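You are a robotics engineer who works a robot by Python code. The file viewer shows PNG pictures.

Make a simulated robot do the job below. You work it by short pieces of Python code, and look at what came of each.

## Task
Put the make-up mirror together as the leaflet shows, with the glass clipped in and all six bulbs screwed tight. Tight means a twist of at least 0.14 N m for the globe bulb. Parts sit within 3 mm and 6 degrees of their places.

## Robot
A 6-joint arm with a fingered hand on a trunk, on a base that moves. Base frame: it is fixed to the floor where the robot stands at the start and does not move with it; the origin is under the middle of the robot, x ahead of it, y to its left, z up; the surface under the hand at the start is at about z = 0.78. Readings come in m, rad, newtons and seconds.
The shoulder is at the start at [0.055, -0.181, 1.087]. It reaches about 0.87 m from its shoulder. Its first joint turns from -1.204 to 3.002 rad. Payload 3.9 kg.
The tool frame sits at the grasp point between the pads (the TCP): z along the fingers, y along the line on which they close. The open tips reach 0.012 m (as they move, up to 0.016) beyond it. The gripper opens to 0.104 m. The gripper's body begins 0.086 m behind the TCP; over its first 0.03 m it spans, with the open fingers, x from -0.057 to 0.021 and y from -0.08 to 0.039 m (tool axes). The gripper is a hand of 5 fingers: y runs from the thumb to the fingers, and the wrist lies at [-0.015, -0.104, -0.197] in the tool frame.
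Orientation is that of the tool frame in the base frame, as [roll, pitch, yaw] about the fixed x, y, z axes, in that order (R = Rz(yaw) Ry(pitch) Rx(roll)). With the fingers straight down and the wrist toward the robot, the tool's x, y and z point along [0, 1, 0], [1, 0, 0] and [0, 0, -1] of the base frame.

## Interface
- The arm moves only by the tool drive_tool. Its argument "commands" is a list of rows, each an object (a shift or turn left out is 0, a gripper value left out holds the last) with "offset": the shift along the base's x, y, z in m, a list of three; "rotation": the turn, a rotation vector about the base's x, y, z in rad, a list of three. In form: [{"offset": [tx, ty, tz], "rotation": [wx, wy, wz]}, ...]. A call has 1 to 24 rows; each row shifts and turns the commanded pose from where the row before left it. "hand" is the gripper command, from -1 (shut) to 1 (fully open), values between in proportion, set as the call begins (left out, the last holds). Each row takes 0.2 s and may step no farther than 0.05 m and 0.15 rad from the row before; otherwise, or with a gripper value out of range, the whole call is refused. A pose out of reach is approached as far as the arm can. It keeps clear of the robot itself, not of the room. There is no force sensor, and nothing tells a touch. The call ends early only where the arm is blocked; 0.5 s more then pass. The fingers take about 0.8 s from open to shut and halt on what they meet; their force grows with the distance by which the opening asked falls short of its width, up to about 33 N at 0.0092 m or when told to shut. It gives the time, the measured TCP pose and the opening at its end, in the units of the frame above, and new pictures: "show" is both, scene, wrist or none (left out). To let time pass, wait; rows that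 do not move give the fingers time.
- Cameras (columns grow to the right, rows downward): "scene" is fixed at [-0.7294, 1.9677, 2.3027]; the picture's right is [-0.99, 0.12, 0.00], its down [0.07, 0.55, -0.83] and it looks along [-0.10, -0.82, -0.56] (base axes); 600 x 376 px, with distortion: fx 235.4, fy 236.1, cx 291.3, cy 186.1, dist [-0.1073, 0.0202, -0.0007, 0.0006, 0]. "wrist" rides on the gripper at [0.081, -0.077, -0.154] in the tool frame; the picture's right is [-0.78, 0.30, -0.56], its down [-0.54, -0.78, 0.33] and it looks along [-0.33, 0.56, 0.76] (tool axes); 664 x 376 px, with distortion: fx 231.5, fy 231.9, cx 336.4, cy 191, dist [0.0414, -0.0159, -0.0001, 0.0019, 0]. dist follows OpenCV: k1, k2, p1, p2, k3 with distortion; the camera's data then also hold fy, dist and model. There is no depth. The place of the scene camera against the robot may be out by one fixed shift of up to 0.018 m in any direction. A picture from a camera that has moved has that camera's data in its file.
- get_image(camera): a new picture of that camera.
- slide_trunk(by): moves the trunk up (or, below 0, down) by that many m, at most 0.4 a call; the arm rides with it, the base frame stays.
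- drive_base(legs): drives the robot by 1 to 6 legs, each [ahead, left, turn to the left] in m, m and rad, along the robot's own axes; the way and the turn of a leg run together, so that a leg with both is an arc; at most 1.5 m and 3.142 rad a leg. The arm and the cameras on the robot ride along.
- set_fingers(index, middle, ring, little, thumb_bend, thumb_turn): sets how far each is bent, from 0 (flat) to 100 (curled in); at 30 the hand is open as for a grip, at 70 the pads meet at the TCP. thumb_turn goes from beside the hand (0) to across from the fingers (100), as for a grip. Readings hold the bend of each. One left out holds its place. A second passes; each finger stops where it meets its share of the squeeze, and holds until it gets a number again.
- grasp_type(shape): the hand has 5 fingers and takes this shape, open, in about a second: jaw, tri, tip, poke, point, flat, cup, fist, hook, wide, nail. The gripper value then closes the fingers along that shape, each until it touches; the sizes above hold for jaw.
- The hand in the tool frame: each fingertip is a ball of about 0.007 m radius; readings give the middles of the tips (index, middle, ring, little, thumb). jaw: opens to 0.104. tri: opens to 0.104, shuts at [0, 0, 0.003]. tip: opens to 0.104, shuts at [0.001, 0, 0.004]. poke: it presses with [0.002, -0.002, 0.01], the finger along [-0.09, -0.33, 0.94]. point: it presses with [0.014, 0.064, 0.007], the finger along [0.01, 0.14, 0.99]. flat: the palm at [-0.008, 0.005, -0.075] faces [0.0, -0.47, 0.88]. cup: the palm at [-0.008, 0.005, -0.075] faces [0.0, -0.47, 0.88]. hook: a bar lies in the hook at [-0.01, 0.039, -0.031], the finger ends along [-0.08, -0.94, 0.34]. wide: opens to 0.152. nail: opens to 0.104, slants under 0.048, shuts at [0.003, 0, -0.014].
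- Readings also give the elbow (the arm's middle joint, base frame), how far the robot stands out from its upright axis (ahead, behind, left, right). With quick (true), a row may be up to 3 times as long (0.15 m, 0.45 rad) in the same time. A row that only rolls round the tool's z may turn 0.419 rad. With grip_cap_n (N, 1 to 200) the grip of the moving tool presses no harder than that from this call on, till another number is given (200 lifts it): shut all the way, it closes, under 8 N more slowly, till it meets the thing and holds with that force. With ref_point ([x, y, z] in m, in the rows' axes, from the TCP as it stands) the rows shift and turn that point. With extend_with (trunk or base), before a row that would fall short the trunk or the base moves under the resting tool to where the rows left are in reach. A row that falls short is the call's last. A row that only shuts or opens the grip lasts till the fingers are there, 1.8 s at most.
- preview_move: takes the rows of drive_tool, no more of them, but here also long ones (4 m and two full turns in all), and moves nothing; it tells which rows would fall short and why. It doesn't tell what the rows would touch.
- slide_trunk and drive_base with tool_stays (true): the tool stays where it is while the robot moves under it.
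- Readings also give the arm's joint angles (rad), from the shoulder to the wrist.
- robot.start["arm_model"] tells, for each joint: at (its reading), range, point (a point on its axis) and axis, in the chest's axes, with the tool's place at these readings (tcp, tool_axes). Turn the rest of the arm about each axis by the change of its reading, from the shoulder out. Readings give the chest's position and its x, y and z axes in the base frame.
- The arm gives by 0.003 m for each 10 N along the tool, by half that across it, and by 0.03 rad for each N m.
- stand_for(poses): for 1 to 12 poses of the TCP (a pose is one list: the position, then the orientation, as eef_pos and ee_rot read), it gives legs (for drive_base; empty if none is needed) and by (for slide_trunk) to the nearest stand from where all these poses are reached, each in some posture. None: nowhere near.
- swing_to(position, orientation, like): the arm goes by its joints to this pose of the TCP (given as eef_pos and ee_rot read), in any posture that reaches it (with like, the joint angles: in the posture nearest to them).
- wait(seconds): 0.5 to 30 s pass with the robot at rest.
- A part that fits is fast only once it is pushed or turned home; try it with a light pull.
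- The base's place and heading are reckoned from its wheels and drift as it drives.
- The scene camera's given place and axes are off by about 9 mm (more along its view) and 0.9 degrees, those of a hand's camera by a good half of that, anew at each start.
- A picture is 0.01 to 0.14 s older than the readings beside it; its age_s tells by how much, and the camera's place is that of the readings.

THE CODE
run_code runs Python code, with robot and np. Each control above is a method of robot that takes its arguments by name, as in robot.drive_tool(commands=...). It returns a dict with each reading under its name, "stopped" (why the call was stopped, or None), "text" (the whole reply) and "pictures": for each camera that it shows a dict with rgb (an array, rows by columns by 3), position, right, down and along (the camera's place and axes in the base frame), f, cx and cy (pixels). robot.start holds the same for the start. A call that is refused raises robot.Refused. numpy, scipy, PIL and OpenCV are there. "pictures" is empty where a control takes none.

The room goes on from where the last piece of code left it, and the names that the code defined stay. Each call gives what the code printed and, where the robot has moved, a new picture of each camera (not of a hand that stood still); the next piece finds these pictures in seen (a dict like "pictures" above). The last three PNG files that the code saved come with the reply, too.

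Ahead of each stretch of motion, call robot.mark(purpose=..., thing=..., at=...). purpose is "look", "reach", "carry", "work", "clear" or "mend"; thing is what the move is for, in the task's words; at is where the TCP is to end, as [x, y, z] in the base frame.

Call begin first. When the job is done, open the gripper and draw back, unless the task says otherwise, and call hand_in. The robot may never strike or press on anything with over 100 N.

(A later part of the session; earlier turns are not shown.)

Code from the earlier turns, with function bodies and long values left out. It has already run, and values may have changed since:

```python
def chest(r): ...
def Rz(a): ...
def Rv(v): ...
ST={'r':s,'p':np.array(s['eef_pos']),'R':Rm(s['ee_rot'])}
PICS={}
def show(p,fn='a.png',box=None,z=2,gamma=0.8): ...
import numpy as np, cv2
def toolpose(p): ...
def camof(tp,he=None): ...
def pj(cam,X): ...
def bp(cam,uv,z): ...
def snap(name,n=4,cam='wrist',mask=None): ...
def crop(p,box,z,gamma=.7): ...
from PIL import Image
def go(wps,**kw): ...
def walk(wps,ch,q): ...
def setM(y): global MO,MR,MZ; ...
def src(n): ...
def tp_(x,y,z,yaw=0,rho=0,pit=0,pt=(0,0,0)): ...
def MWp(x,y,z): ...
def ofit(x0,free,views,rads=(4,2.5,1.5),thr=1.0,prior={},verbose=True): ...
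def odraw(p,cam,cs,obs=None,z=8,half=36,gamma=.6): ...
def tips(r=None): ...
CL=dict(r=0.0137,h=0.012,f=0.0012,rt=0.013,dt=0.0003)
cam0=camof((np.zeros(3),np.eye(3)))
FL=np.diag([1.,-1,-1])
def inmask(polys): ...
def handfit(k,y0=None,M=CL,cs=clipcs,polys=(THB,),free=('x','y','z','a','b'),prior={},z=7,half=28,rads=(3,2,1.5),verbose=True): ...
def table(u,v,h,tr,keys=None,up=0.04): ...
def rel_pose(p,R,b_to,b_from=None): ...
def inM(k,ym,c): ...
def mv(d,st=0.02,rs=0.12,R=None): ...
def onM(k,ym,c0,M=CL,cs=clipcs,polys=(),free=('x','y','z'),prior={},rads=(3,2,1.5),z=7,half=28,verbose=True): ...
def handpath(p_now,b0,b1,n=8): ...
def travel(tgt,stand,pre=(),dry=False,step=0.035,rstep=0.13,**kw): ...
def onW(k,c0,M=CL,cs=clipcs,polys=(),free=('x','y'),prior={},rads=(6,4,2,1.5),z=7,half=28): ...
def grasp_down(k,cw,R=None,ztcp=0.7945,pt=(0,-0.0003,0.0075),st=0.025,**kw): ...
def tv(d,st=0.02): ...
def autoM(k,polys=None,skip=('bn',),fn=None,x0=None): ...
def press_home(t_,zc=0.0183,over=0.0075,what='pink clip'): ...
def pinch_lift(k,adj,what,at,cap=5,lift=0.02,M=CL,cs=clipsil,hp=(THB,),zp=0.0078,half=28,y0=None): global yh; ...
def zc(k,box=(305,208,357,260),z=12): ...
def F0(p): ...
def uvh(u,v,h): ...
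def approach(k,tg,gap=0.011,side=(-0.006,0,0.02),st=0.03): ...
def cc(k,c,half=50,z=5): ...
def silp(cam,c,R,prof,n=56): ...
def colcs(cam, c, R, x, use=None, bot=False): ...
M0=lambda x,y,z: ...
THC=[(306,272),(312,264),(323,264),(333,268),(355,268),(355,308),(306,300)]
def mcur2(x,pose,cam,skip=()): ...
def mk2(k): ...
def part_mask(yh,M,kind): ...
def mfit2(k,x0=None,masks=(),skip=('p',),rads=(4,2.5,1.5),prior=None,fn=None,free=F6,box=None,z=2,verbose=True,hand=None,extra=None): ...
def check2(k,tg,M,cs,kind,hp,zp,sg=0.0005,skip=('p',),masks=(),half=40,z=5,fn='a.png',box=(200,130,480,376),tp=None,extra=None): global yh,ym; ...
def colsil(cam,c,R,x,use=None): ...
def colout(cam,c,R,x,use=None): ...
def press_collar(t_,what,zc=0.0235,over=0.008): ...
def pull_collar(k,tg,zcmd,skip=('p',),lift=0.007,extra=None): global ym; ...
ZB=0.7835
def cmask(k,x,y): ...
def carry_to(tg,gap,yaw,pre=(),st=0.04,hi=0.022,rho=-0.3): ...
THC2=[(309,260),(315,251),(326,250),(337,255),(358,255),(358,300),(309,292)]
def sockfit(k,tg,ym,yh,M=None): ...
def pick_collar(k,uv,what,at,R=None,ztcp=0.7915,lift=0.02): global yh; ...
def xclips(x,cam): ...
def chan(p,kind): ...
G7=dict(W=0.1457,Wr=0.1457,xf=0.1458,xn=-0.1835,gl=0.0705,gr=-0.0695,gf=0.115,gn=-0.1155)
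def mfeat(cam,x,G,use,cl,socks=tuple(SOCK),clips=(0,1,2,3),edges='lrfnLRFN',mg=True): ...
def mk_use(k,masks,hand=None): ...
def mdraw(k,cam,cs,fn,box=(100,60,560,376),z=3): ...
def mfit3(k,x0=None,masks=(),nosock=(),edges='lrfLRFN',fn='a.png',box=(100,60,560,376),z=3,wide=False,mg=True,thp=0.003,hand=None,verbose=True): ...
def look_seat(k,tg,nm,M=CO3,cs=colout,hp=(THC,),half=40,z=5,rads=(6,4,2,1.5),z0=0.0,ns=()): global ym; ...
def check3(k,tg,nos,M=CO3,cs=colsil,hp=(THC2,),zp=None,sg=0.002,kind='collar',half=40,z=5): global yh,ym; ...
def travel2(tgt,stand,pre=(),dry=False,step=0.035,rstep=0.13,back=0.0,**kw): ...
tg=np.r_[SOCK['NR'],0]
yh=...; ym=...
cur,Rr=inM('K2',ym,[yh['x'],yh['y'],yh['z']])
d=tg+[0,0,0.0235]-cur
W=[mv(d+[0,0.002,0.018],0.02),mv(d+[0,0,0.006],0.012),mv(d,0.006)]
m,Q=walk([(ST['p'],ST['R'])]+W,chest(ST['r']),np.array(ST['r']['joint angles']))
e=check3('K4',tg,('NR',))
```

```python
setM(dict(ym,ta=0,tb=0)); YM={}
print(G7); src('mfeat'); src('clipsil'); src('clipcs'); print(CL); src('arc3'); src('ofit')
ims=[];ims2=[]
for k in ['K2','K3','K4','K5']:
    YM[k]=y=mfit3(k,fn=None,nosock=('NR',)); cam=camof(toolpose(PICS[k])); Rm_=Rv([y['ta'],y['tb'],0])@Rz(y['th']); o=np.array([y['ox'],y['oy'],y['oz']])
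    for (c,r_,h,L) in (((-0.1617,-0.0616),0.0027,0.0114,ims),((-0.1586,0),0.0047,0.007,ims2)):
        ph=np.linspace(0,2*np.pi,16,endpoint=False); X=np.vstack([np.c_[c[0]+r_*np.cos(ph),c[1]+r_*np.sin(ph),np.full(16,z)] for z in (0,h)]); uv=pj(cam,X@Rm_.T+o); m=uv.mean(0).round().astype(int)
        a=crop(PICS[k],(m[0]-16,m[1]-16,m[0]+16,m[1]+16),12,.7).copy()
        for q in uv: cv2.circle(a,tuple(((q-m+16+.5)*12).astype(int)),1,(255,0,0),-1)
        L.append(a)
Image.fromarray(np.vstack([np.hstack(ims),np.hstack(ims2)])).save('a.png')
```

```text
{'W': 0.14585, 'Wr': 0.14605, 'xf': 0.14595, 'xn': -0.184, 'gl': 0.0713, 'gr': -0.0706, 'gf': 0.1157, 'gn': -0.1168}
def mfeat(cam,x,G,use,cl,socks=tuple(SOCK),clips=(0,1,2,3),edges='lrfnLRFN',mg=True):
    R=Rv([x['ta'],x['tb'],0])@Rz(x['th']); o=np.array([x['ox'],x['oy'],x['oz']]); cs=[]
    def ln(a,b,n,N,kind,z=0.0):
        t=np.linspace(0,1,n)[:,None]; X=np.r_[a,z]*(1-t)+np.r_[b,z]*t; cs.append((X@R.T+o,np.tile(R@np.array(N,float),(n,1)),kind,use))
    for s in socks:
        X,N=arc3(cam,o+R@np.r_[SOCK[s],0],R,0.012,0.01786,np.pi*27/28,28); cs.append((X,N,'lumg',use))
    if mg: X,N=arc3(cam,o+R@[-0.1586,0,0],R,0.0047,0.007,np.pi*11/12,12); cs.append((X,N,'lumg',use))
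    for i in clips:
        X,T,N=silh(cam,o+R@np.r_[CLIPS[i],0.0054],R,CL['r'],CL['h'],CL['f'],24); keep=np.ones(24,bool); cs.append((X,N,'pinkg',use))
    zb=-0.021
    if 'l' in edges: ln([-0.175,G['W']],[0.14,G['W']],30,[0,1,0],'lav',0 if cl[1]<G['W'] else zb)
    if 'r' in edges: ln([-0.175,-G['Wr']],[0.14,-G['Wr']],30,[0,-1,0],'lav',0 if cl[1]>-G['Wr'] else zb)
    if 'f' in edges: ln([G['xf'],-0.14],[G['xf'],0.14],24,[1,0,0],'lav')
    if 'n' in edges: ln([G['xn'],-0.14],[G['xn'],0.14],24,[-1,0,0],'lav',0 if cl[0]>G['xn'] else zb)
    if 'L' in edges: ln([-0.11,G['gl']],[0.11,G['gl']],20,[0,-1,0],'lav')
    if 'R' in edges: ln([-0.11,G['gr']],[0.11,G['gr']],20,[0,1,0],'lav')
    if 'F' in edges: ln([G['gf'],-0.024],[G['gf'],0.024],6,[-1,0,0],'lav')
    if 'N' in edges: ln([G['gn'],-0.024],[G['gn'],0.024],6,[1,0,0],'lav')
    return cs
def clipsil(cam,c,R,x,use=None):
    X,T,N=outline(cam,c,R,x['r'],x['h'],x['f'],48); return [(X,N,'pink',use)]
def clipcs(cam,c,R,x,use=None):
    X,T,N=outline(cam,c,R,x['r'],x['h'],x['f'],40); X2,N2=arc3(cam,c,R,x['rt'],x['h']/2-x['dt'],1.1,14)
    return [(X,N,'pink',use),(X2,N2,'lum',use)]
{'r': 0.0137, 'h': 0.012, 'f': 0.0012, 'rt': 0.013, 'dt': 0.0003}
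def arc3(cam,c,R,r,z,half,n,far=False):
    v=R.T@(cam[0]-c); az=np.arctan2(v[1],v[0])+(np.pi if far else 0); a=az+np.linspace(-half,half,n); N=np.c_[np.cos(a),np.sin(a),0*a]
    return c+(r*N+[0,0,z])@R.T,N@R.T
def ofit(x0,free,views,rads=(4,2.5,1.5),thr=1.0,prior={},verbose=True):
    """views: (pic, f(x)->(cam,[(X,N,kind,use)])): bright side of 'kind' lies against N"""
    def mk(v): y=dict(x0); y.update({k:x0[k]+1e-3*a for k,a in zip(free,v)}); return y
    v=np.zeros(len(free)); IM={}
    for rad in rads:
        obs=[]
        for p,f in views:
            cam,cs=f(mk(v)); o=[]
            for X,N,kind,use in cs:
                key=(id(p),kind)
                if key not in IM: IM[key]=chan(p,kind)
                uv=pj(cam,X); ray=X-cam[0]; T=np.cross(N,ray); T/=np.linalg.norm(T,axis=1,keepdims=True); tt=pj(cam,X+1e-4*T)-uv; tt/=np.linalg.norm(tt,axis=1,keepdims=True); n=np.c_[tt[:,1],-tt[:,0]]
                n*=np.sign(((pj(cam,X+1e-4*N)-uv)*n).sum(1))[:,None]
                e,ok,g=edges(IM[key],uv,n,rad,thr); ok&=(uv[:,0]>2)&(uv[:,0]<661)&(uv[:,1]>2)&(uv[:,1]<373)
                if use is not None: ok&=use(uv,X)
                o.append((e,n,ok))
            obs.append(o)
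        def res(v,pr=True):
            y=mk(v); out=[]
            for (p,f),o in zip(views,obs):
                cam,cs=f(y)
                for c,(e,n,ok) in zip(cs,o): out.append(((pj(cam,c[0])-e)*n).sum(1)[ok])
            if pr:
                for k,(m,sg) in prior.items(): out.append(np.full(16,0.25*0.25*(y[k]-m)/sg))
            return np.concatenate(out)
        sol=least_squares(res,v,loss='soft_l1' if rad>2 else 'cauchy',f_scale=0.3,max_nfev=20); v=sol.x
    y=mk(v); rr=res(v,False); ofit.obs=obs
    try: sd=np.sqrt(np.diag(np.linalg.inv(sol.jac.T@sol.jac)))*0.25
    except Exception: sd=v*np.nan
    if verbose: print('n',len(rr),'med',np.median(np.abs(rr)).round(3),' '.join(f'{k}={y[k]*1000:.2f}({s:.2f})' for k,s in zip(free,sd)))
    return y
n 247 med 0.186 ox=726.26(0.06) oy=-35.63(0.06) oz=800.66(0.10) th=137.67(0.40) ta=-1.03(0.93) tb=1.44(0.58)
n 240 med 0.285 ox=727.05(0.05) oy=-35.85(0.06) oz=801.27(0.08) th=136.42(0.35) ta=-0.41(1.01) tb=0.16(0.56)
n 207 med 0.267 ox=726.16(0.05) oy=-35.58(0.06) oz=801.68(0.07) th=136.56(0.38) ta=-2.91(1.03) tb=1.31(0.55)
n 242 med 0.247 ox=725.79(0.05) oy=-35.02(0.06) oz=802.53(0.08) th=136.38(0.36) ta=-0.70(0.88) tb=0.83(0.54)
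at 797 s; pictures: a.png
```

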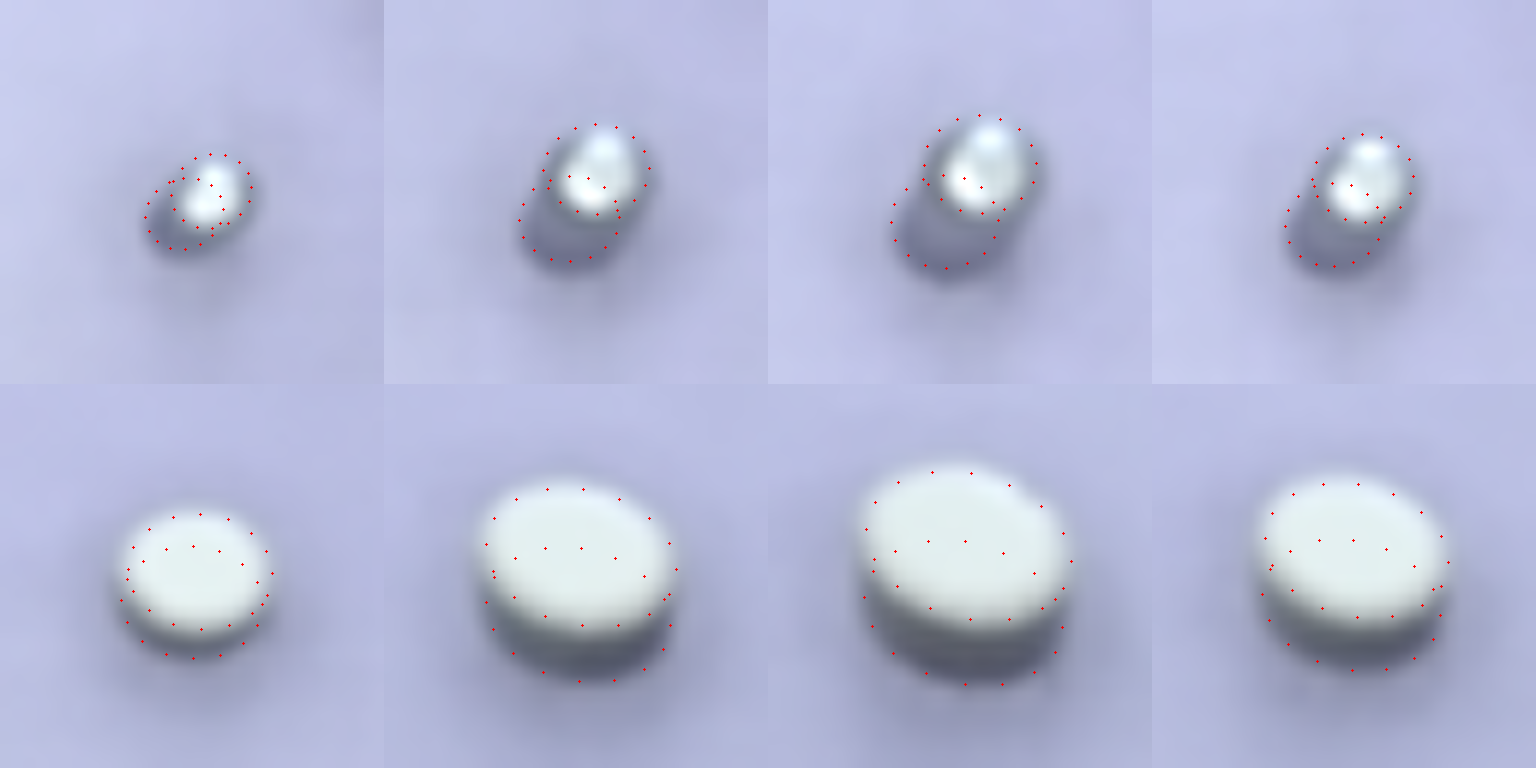

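```python
src('chan'); src('sides')
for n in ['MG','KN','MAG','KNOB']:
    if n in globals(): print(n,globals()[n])
ims=[]
def around(k,P,half=45,z=4,g=.7):
    m=pj(camof(toolpose(PICS[k])),np.array([P]))[0].round().astype(int); m=np.clip(m,[half,half],[664-half,376-half]); return crop(PICS[k],(m[0]-half,m[1]-half,m[0]+half,m[1]+half),z,g)
rows=[]
for P in ([0.539,0.446,0.79],[0.632,0.442,0.793]):
    rows.append(np.hstack([around(k,P) for k in ['H1','F1','F2','H1d']]))
Image.fromarray(np.vstack(rows)).save('a.png')
ks=[k for k in PICS if k[0] in 'k' and k[1:].isdigit()]
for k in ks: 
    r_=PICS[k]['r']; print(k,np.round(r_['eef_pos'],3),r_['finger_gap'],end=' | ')
```

```text
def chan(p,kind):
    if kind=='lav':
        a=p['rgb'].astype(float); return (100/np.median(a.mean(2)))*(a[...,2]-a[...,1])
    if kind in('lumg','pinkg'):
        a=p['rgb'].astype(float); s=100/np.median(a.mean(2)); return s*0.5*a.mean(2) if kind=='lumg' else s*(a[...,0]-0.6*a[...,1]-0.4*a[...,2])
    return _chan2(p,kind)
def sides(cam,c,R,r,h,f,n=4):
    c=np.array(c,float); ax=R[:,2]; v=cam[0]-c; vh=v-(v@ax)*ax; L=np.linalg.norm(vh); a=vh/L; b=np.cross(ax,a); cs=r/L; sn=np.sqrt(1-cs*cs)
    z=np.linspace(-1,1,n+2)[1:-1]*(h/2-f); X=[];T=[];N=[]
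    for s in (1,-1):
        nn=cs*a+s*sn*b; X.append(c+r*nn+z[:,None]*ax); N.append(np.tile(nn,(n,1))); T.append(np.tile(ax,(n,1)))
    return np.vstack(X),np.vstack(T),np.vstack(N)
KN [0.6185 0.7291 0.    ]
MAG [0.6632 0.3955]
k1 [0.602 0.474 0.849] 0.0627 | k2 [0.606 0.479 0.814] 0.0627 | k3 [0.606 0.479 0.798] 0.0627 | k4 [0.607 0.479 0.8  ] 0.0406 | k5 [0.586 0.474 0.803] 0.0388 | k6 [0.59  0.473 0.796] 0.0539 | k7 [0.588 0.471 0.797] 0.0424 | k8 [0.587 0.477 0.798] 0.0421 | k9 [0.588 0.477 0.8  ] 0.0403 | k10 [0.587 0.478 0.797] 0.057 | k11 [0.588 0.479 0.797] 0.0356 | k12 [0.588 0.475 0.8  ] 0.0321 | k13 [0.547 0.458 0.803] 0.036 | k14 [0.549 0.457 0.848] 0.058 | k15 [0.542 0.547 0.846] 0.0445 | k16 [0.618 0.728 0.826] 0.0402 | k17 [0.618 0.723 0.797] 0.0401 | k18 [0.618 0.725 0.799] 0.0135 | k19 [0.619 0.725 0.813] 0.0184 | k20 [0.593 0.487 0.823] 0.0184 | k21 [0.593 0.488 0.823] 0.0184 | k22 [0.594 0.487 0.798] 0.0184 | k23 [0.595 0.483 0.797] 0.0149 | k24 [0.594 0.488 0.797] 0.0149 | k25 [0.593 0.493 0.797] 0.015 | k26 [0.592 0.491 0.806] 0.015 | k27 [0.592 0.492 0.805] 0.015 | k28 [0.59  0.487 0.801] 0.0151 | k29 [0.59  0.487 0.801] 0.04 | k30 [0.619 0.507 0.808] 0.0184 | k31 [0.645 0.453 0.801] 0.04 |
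at 797 s; pictures: a.png
```

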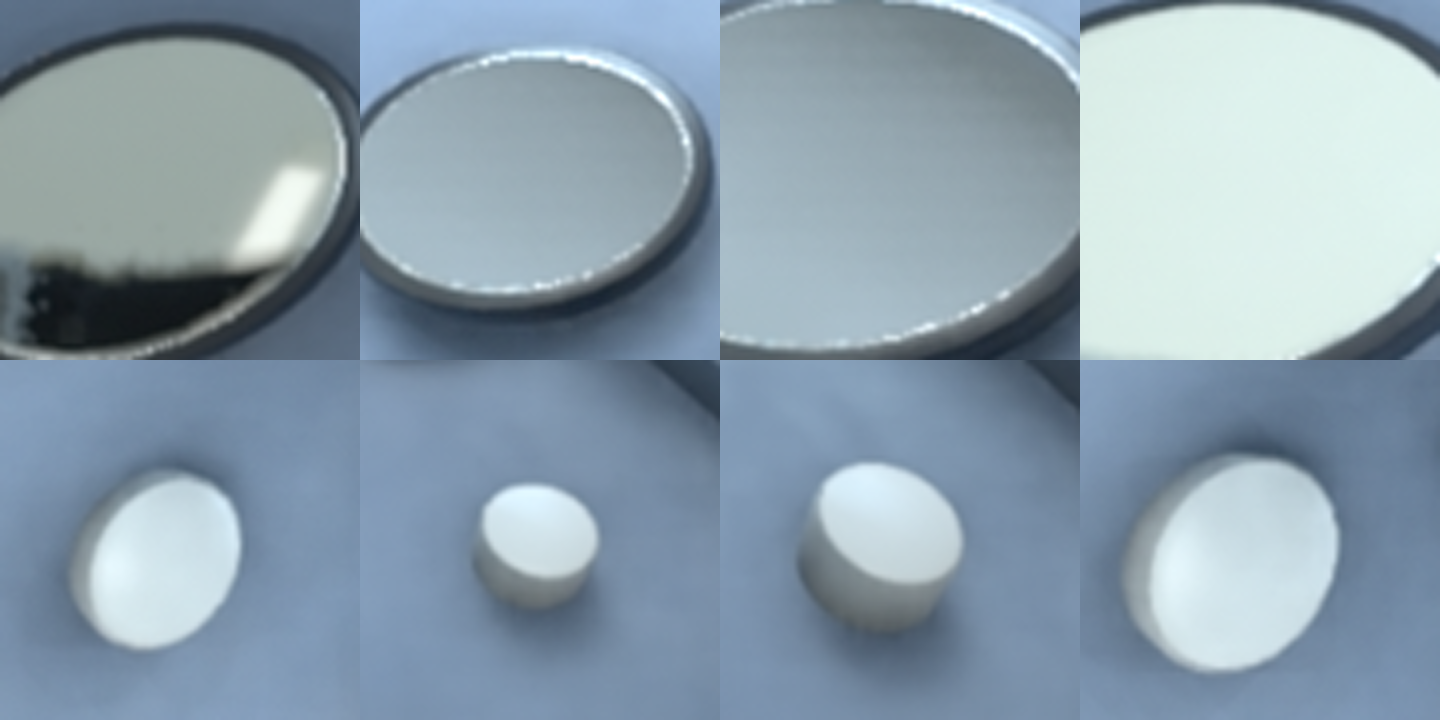

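```python
src('_chan2')
try: src('_chan')
except Exception as e: print(e)
Image.fromarray(np.vstack([np.hstack([crop(PICS[k],(265,165,395,295),3,.6) for k in ks_]) for ks_ in (['k3','k4','k5','k13'],['k17','k18','k19','k21'])])).save('a.png')
for k in ['k4','k5','k13','k18','k19','k21']: print(k,(np.array(PICS[k]['r']['fingertips'])[[0,1,4]]*1000).round(1).tolist(),np.round(PICS[k]['r']['ee_rot'],3))
```

```text
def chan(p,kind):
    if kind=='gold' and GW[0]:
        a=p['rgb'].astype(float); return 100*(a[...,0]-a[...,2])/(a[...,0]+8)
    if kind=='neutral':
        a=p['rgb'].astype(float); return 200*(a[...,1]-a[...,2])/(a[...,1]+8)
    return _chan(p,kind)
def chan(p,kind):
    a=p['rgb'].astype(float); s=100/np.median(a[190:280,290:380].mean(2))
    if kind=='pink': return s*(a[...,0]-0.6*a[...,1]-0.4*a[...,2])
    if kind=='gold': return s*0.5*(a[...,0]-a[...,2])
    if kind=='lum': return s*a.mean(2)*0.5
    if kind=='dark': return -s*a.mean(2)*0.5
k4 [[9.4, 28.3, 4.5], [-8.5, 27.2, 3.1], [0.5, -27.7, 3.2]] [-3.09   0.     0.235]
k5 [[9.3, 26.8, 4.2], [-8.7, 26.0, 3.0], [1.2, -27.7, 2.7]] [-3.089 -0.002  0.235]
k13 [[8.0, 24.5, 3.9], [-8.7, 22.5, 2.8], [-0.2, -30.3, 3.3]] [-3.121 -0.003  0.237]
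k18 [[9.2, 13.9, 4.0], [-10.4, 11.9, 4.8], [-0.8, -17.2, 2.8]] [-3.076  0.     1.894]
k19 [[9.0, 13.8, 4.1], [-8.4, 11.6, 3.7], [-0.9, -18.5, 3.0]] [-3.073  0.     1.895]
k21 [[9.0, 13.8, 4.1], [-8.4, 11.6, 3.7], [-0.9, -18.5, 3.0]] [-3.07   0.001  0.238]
at 797 s; pictures: a.png
```

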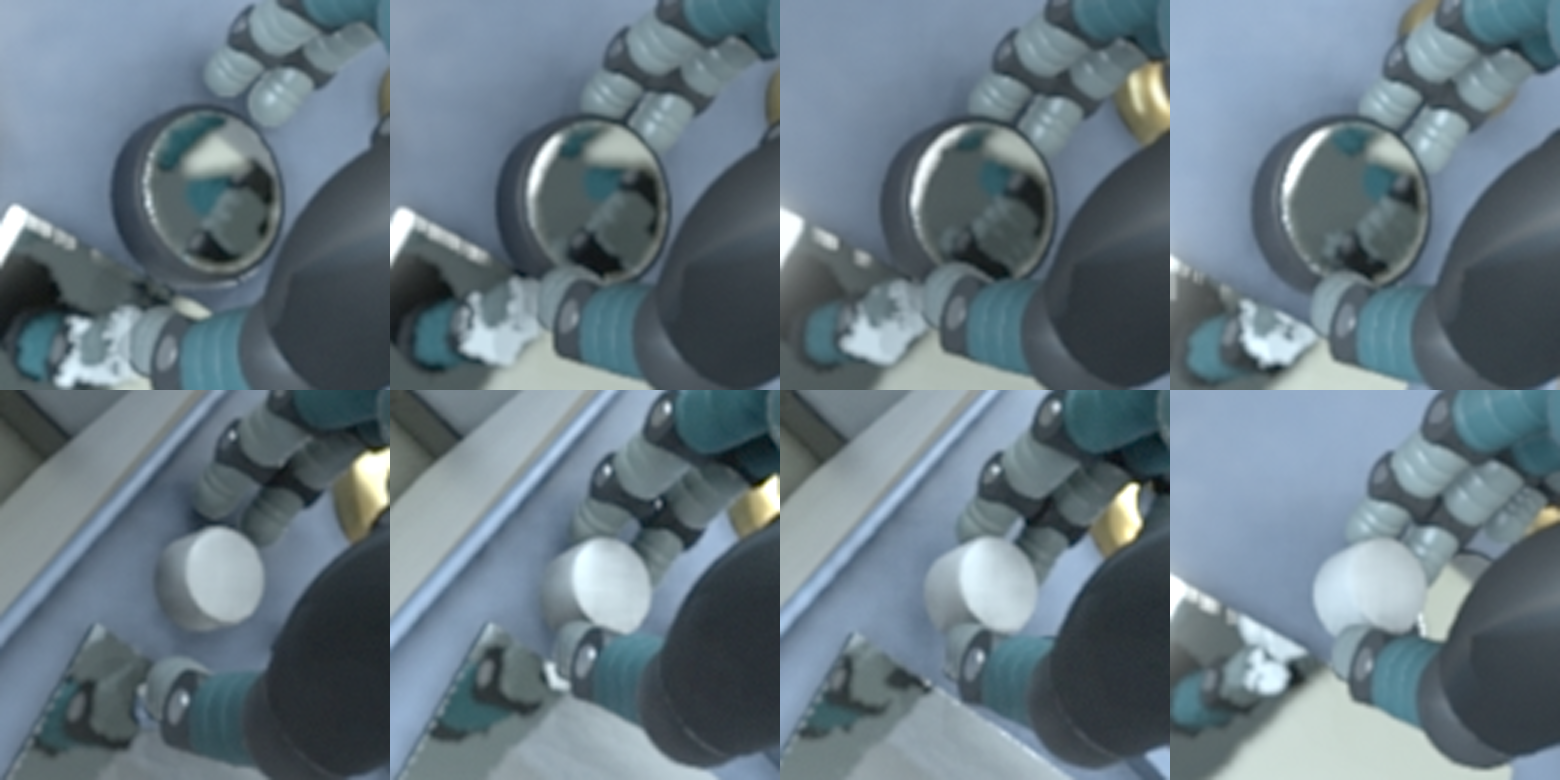

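```python
for st in [(0.0,0.38,0.8),(0.03,0.36,0.8)]: table(*st,0.15,keys=['mag','knob'])
TM=uvh(0.01,0.37,0.8)
robot.mark(purpose='reach',thing='magnifier',at=[0.539,0.446,0.792])
t=tp_(0.535,0.446,0.855,38,-0.4)
r=travel2(t,TM,pre=[(ST['p']+[-0.01,0.008,0.016],ST['R'])],dry=True)
w=rel_pose(*t,TM); print(handpath(w[0],ST['r']['robot x, y, heading'],TM).round(3))
```

```text
(0.0, 0.38, 0.8, 0.15) mag[-50..120] knob[-80..110]
(0.03, 0.36, 0.8, 0.15) mag[-50..120] knob[-70..120]
arm to [ 0.564 -0.047  0.855] yaw 12.6 margin 0.52 hand path x [0.56 0.57 0.57 0.57 0.56 0.56 0.56 0.56 0.55 0.53] base u max 0.031
NOT MOVED
[[ 0.564 -0.047  0.028]
 [ 0.572  0.015  0.031]
 [ 0.577  0.077  0.032]
 [ 0.579  0.139  0.031]
 [ 0.577  0.201  0.028]
 [ 0.571  0.263  0.024]
 [ 0.563  0.325  0.018]
 [ 0.551  0.386  0.011]
 [ 0.535  0.446  0.002]]
at 797 s; pictures: none, as the robot has not moved
```

```python
r=travel(t,TM,pre=[(ST['p']+[-0.01,0.008,0.016],ST['R'])])
if r: p=snap('L1',6); show(p,'a.png')
```

```text
arm to [ 0.564 -0.047  0.855] yaw 12.6 margin 0.52 hand path x [0.56 0.57 0.58 0.58 0.58 0.57 0.56 0.55 0.53] base u max 0.032
t 800.5 pos [0.5315, 0.4434, 0.8543] rot [-3.135, 0.003, 2.231] gap 0.0608 q [0.005, 0.567, 0.0, 1.997, 0.358, -1.306, 0.386] stopped None
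[-0.042, 0.3682, 0.819] 
L1 7 tcp [0.5315 0.444  0.8535] err mm [ 0.0456  0.585  -0.7746] rot err [ 0.0035  0.0028 -0.0024]
at 801 s; pictures: scene, wrist, a.png
```

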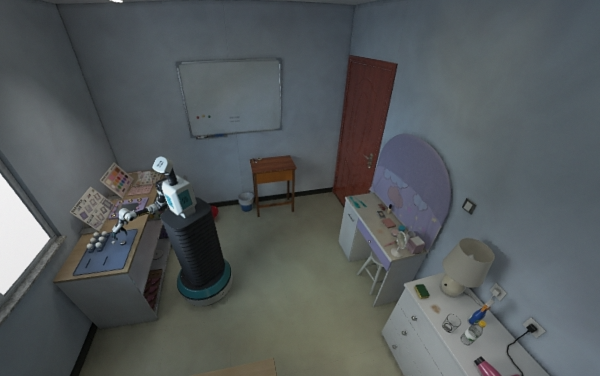

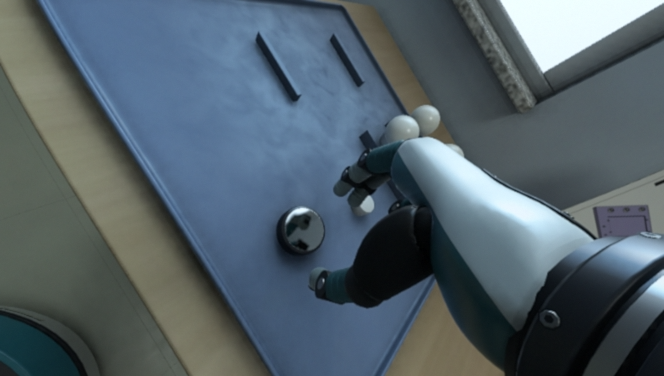

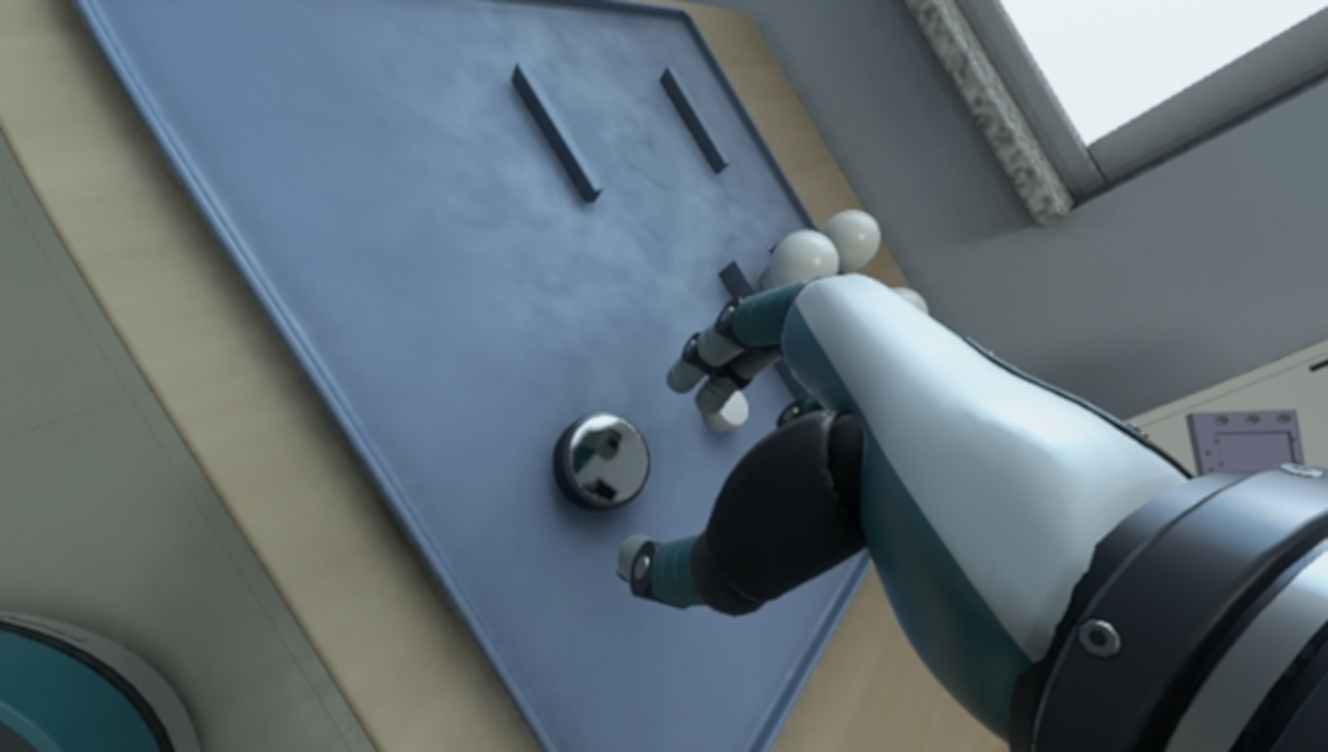

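```python
MG=dict(r=0.024,h1=0.0105,r2=0.023,h=0.0125,kind='neutral')
def magsil(cam,c,R,x,use=None):
    X,N=silp(cam,c,R,[(x['r']-0.0005,0),(x['r'],0.0005),(x['r'],x['h1']),(x['r2'],x['h'])]); return [(X,N,x['kind'],use)]
cam=camof(toolpose(PICS['L1'])); ims=[]
for kind in ('neutral','dark'):
    MG['kind']=kind
    cw=onW('L1',bp(cam,[(301,231)],ZB+0.006)[0]-[0,0,0.006],M=MG,cs=magsil,polys=(THC,),half=36,z=7,rads=(3,2,1.5)); print(cw); ims.append(onM.im)
a=chan(PICS['L1'],'neutral')[195:267,265:337]; a=np.clip((a-a.min())/(a.max()-a.min())*255,0,255).astype(np.uint8); ims.append(np.repeat(cv2.resize(a,ims[0].shape[:2],interpolation=cv2.INTER_CUBIC)[...,None],3,2))
Image.fromarray(np.hstack(ims)).save('a.png')
```

```text
n 46 med 0.276 x=0.83(0.12) y=1.81(0.13)
[0.5357 0.4557 0.7835]
n 44 med 0.313 x=-0.47(0.08) y=0.58(0.12)
[0.5344 0.4544 0.7835]
at 801 s; pictures: a.png
```

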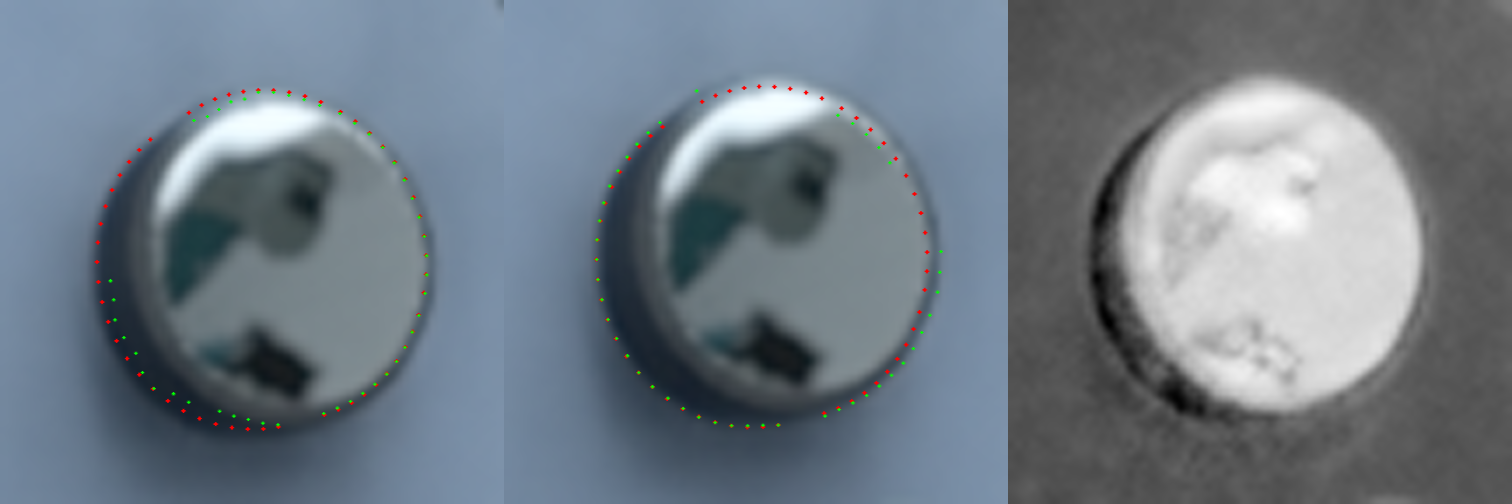

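```python
cw=np.array([0.5352,0.4552,ZB])
r=grasp_down('L1',cw,R=tp_(0,0,0,37.8,-0.4)[1],ztcp=0.7915,pt=(0,0.0005,0.012)); tips()
p=snap('L2',10); MG['kind']='dark'
x0=dict(MG,x=0,y=0.0005,z=0.0118,a=0,b=0); use=inmask((THC,))
f=lambda x:(cam0,magsil(cam0,np.array([x['x'],x['y'],x['z']]),Rv([x['a'],x['b'],0])@FL,x,use))
y=ofit(dict(x0,r=0.025,r2=0.024),['x','y','r','r2'],[(p,f)],rads=(3,2,1.5)); Image.fromarray(odraw(p,*f(y),ofit.obs[0],z=10,half=42)).save('a.png')
```

```text
t 802.2 pos [0.5364, 0.4538, 0.7951] rot [3.141, 0.002, 2.231] gap 0.0604 q [0.021, 0.431, 0.0, 1.824, 0.264, -1.168, 0.283] stopped None
  err mm [ 1.6 -0.6  2.8] rad [ 0.003 -0.007  0.   ]
tips [[7.9, 38.2, 3.1], [-8.4, 38.6, 3.7], [0.3, -39.4, 3.6]] z [0.792  0.7914 0.7915]
L2 11 tcp [0.5353 0.4545 0.7942] err mm [0.4461 0.1193 1.9428] rot err [ 0.0044 -0.0052 -0.0008]
n 50 med 0.336 x=0.61(0.13) y=1.86(0.16) r=24.38(0.16) r2=25.02(0.09)
at 802 s; pictures: scene, wrist, a.png
```

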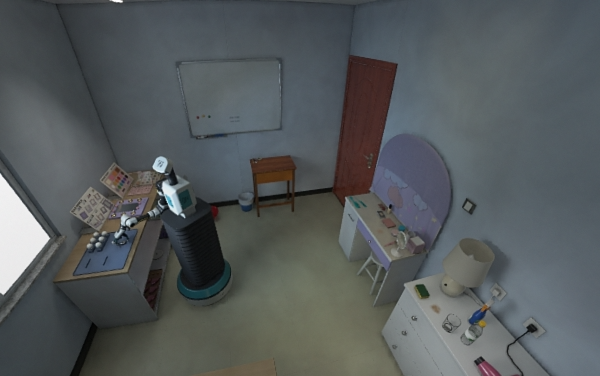

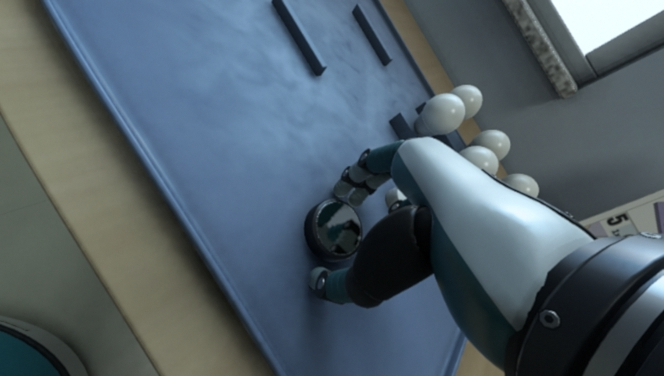

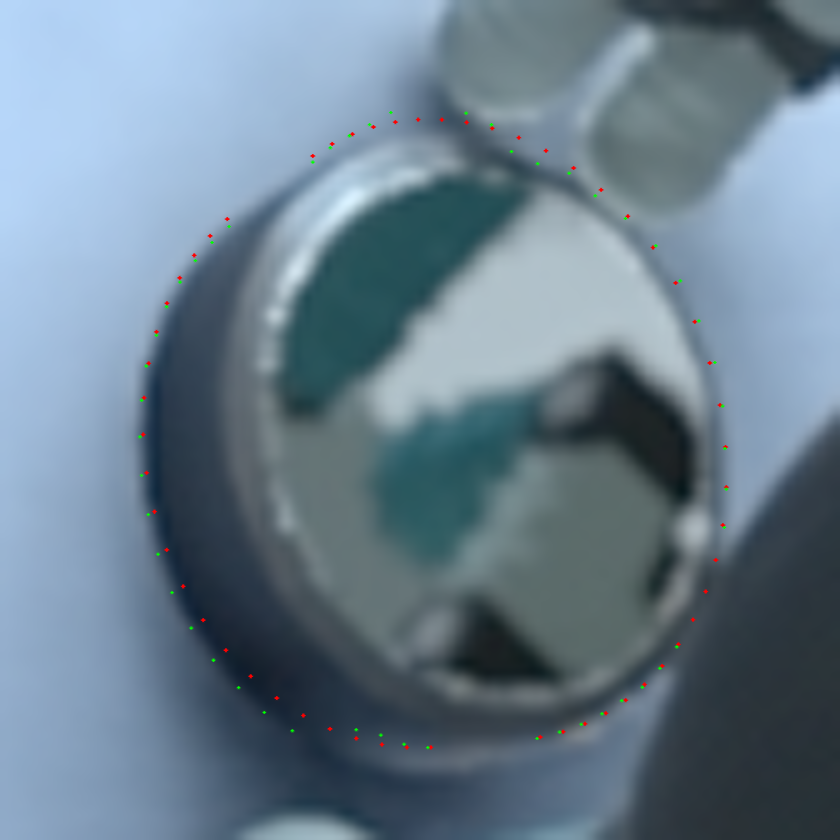

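```python
PM=np.array([-0.1586,0,0]); PK=np.array([-0.1617,-0.0619,0])
r=go([tv([0.0003,0,0])]*3,hand=-1,grip_cap_n=6,quiet=True); tips()
robot.mark(purpose='carry',thing='magnifier',at=[round(float(v),3) for v in MWp(*PM)+[0,0,0.012]])
r=go([mv([0,0,0.006],0.006),mv([0,0,0.03],0.012)]); tips()
p=snap('L3',12); use=inmask((THC2,))
y=ofit(dict(x0,r=0.024,r2=0.0235),['x','y','r','r2'],[(p,f)],rads=(3,2,1.5)); Image.fromarray(odraw(p,*f(y),ofit.obs[0],z=10,half=42)).save('a.png')
```

```text
tips [[8.9, 27.5, 4.9], [-9.1, 29.4, 4.6], [-0.4, -34.3, 3.3]] z [0.7926 0.7929 0.7938]
t 805.3 pos [0.5365, 0.4547, 0.8203] rot [-3.136, 0.001, 2.231] gap 0.0422 q [0.037, 0.463, 0.0, 1.885, 0.29, -1.244, 0.307] stopped None
  err mm [ 1.9  0.1 -2. ] rad [ 0.    -0.002  0.   ]
tips [[9.1, 25.8, 5.1], [-8.8, 26.4, 3.7], [0.0, -32.6, 2.7]] z [0.815  0.8165 0.8178]
L3 13 tcp [0.5355 0.4562 0.8188] err mm [ 0.8459  1.6321 -3.4344] rot err [ 0.0015  0.0005 -0.0008]
n 31 med 0.106 x=-0.96(0.19) y=-2.76(0.12) r=25.51(0.17) r2=24.62(0.16)
at 805 s; pictures: scene, wrist, a.png
```

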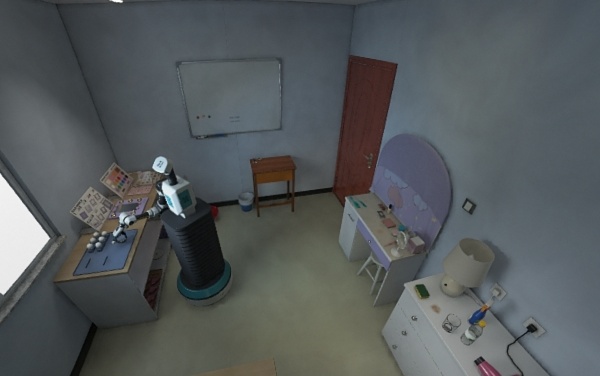

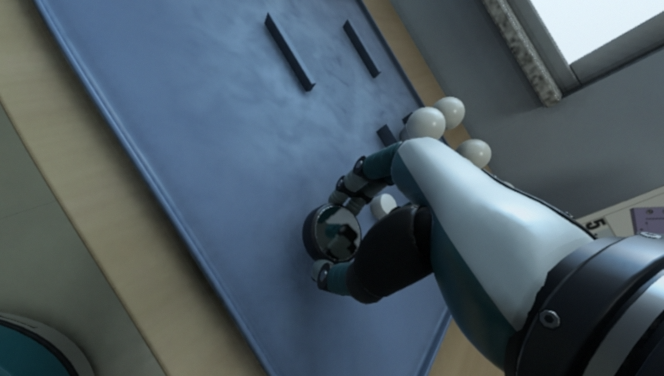

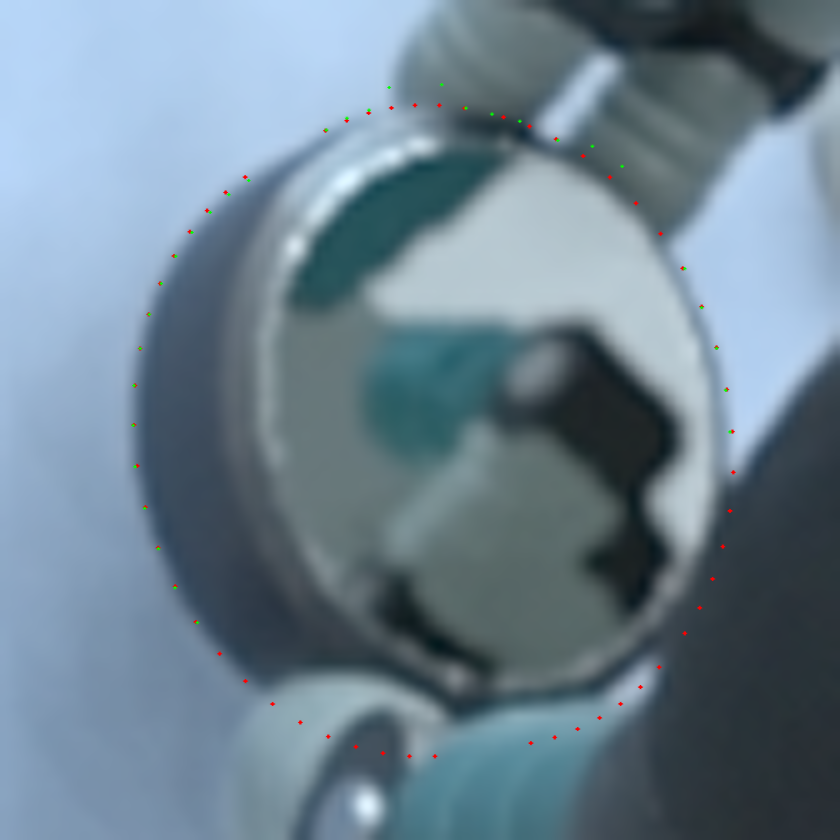

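```python
FIN=[(329,170),(365,170),(365,214),(353,210),(343,204),(329,204)]  # where the fingers lie behind the rim
def magsil(cam,c,R,x,use=None):
    X,N=silp(cam,c,R,[(x['r']-0.0004,0),(x['r'],0.0004),(x['r'],x['h']-0.002),(x['r']-0.0004,x['h']-0.0008),(x['r']-0.0012,x['h'])],n=72); return [(X,N,'dark',use)]
u2=inmask((THC,[(329,170),(365,170),(365,209),(353,207),(343,200),(322,202)],[(318,252),(345,252),(345,270),(318,270)])); u3=inmask((THC2,FIN)); cam1=camof(toolpose(PICS['L1']))
x0=dict(r=0.025,h=0.0125,x2=0.0006,y2=0.001,x3=-0.0005,y3=-0.0026,x1=0.5352,y1=0.4552,z=0.0118,a=-0.01,b=-0.01)
f2=lambda x:(cam0,magsil(cam0,np.array([x['x2'],x['y2'],x['z']]),Rv([-0.005,-0.005,0])@FL,x,u2))
f3=lambda x:(cam0,magsil(cam0,np.array([x['x3'],x['y3'],x['z']]),Rv([x['a'],x['b'],0])@FL,x,u3))
y=ofit(x0,['r','h','x2','y2','x3','y3','a','b'],[(PICS['L2'],f2),(PICS['L3'],f3)],rads=(2.5,1.5,1.2),prior={'a':(-0.01,0.01),'b':(-0.01,0.01)})
ob=ofit.obs; Image.fromarray(np.hstack([odraw(PICS['L2'],*f2(y),ob[0],z=9,half=40),odraw(PICS['L3'],*f3(y),ob[1],z=9,half=40)])).save('a.png')
```

```text
n 72 med 0.081 r=24.09(0.12) h=15.76(0.39) x2=0.74(0.12) y2=0.73(0.15) x3=0.38(0.17) y3=-3.20(0.15) a=-9.85(9.01) b=-6.52(8.85)
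at 805 s; pictures: a.png
```

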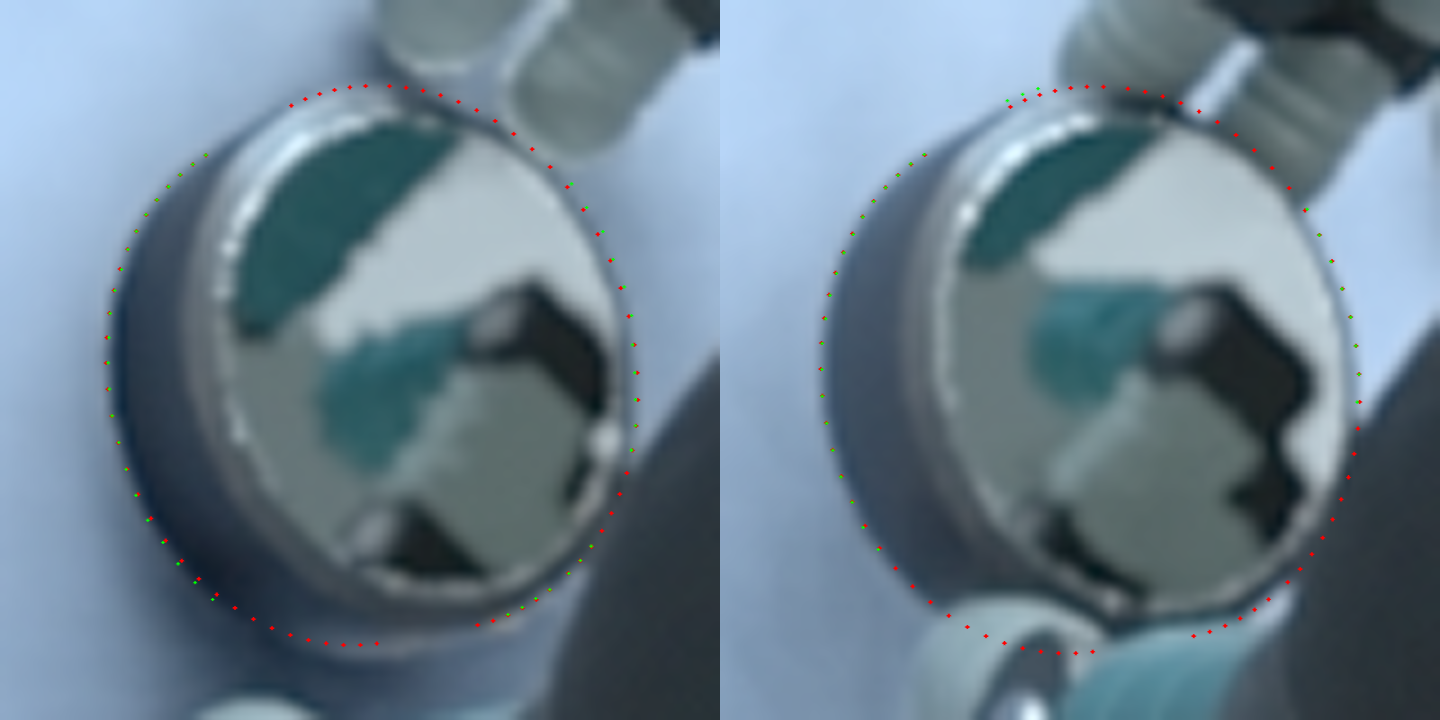

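```python
MG=dict(r=y['r'],h=y['h']); yh=dict(x=y['x3'],y=y['y3'],z=0.0118,a=-0.01,b=-0.007)
SN=uvh(0.03,0.12,0.35); tg=PM.copy(); P=MWp(-0.155,0.004,0)
r=travel(tp_(P[0],P[1],0.85,10,-0.3),SN,pre=[],step=0.02)
def check4(k,tg,M,cs,hp,wide=False,sg=0.0004,half=40,z=5,mg=False,x0=None,masks=(),box=(150,100,500,376)):
    global ym,yh
    p=snap(k,10); yh=handfit(k,yh,M=M,cs=cs,polys=hp,prior={'z':(yh['z'],sg),'a':(yh['a'],0.02),'b':(yh['b'],0.02)},half=half,z=z,rads=(2.5,1.5,1.2)); pm=part_mask(yh,M,cs)
    ym=mfit3(k,x0,masks=[pm]+list(masks),wide=wide,mg=mg,box=(0,0,664,376) if wide else box,z=2 if wide else 3)
    cur,Rr=inM(k,ym,[yh['x'],yh['y'],yh['z']]); up=Rr@Rv([yh['a'],yh['b'],0])@[0,0,-1]
    Image.fromarray(np.hstack([cv2.resize(handfit.im,(420,420)),cv2.resize(crop(p,(265,170,395,300),4,.6),(420,420))])).save('b.png')
    print('part - target mm',((cur-tg)*1000).round(2),'tilt deg',np.degrees(up[:2]).round(1),'tcp z over frame',(inM(k,ym,[0,0,0])[0][2]*1000).round(1)); return cur-tg
if r: tips(); e=check4('L4',tg,MG,magsil,(THC2,FIN),wide=True)
```

```text
arm to [0.537 0.447 0.85 ] yaw 35.5 margin 0.56 hand path x [0.54 0.55 0.57 0.58 0.58 0.58 0.58 0.58 0.57] base u max 0.03
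t 809.0 pos [0.5687, -0.049, 0.8497] rot [-3.135, -0.001, 1.746] gap 0.0421 q [0.035, 0.531, 0.0, 1.958, 0.319, -1.312, 0.393] stopped None
[0.0123, 0.1336, 0.375] 
tips [[9.1, 25.8, 5.1], [-8.8, 26.4, 3.7], [-0.2, -31.7, 3.0]] z [0.8444 0.8458 0.8469]
L4 11 tcp [ 0.5676 -0.0487  0.8488] err mm [-1.0728  0.31   -0.9105] rot err [ 0.0048  0.0008 -0.0026]
n 33 med 0.149 x=0.01(0.21) y=-3.37(0.28) z=12.05(0.38) a=-12.76(14.44) b=1.06(12.75)
n 241 med 0.165 ox=726.12(0.09) oy=-35.11(0.04) oz=802.13(0.08) th=138.59(0.37) ta=-0.78(0.79) tb=1.39(0.53)
part - target mm [-3.75  8.39 34.4 ] tilt deg [-0.4 -0.4] tcp z over frame 46.4
at 809 s; pictures: scene, wrist, a.png, b.png
```

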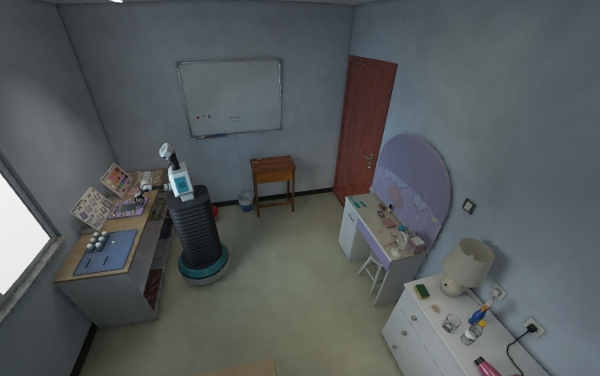

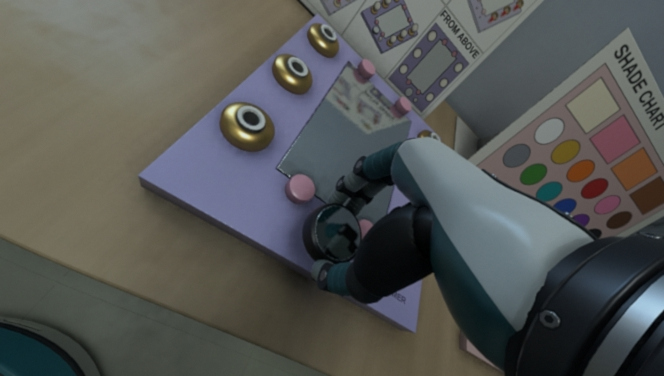

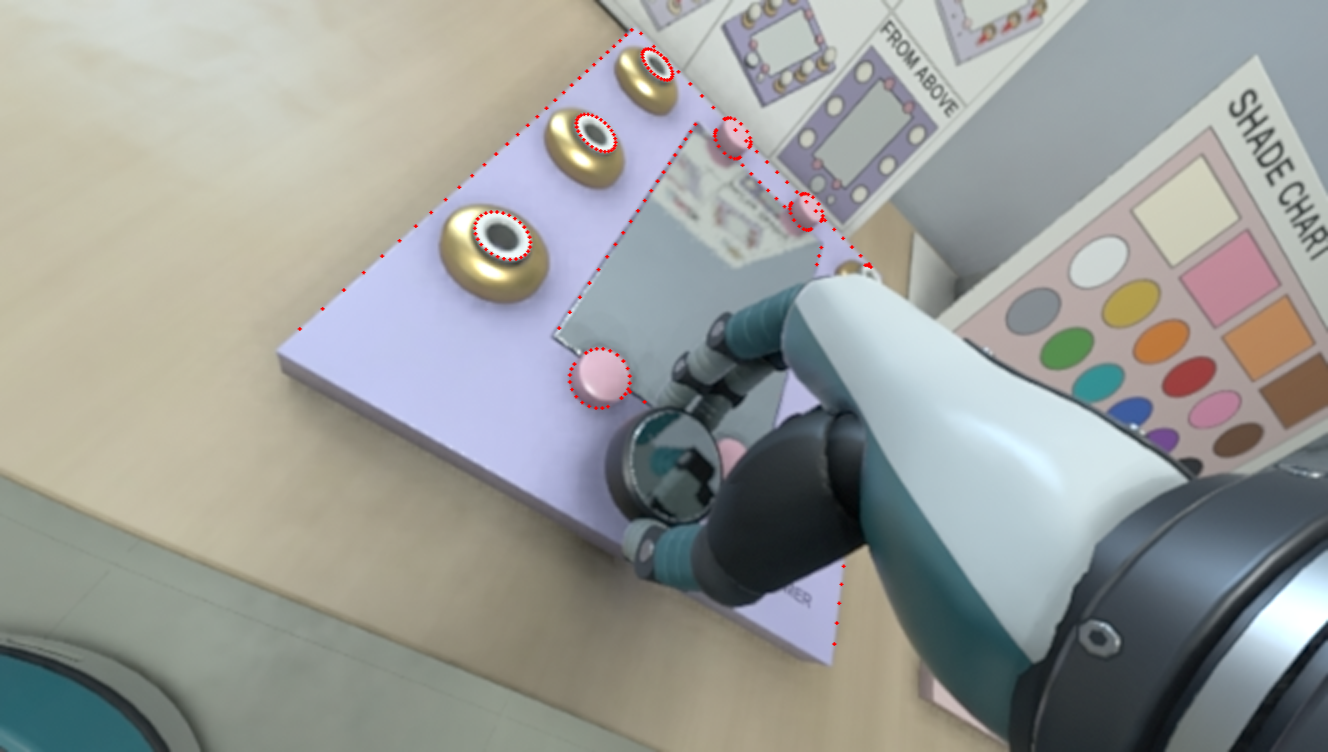

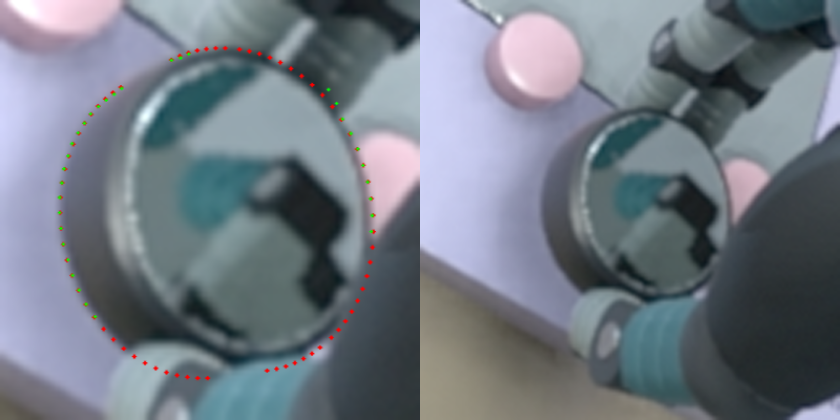

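```python
setM(dict(ym,ta=0,tb=0)); d=np.array([0,0,0.011])-e
r=go([mv(d+[0,0,0.011],0.015),mv(d,0.006)]); e=check4('L5',tg,MG,magsil,(THC2,FIN))
```

```text
t 810.1 pos [0.5719, -0.0566, 0.8264] rot [-3.135, -0.001, 1.745] gap 0.0421 q [0.021, 0.524, 0.0, 1.89, 0.318, -1.236, 0.37] stopped None
  err mm [-1.7  0.2  0.1] rad [-0.     0.    -0.001]
L5 11 tcp [ 0.5735 -0.0554  0.825 ] err mm [-0.0749  1.3955 -1.2767] rot err [ 0.0038  0.0011 -0.001 ]
n 32 med 0.051 x=0.30(0.18) y=-2.89(0.26) z=11.86(0.36) a=-36.95(14.18) b=0.62(11.95)
n 266 med 0.199 ox=727.64(0.07) oy=-34.16(0.04) oz=801.75(0.07) th=139.69(0.32) ta=-1.07(0.69) tb=0.33(0.46)
part - target mm [ 0.01  0.68 11.37] tilt deg [-1.7 -0.4] tcp z over frame 23.2
at 810 s; pictures: scene, wrist, a.png, b.png
```

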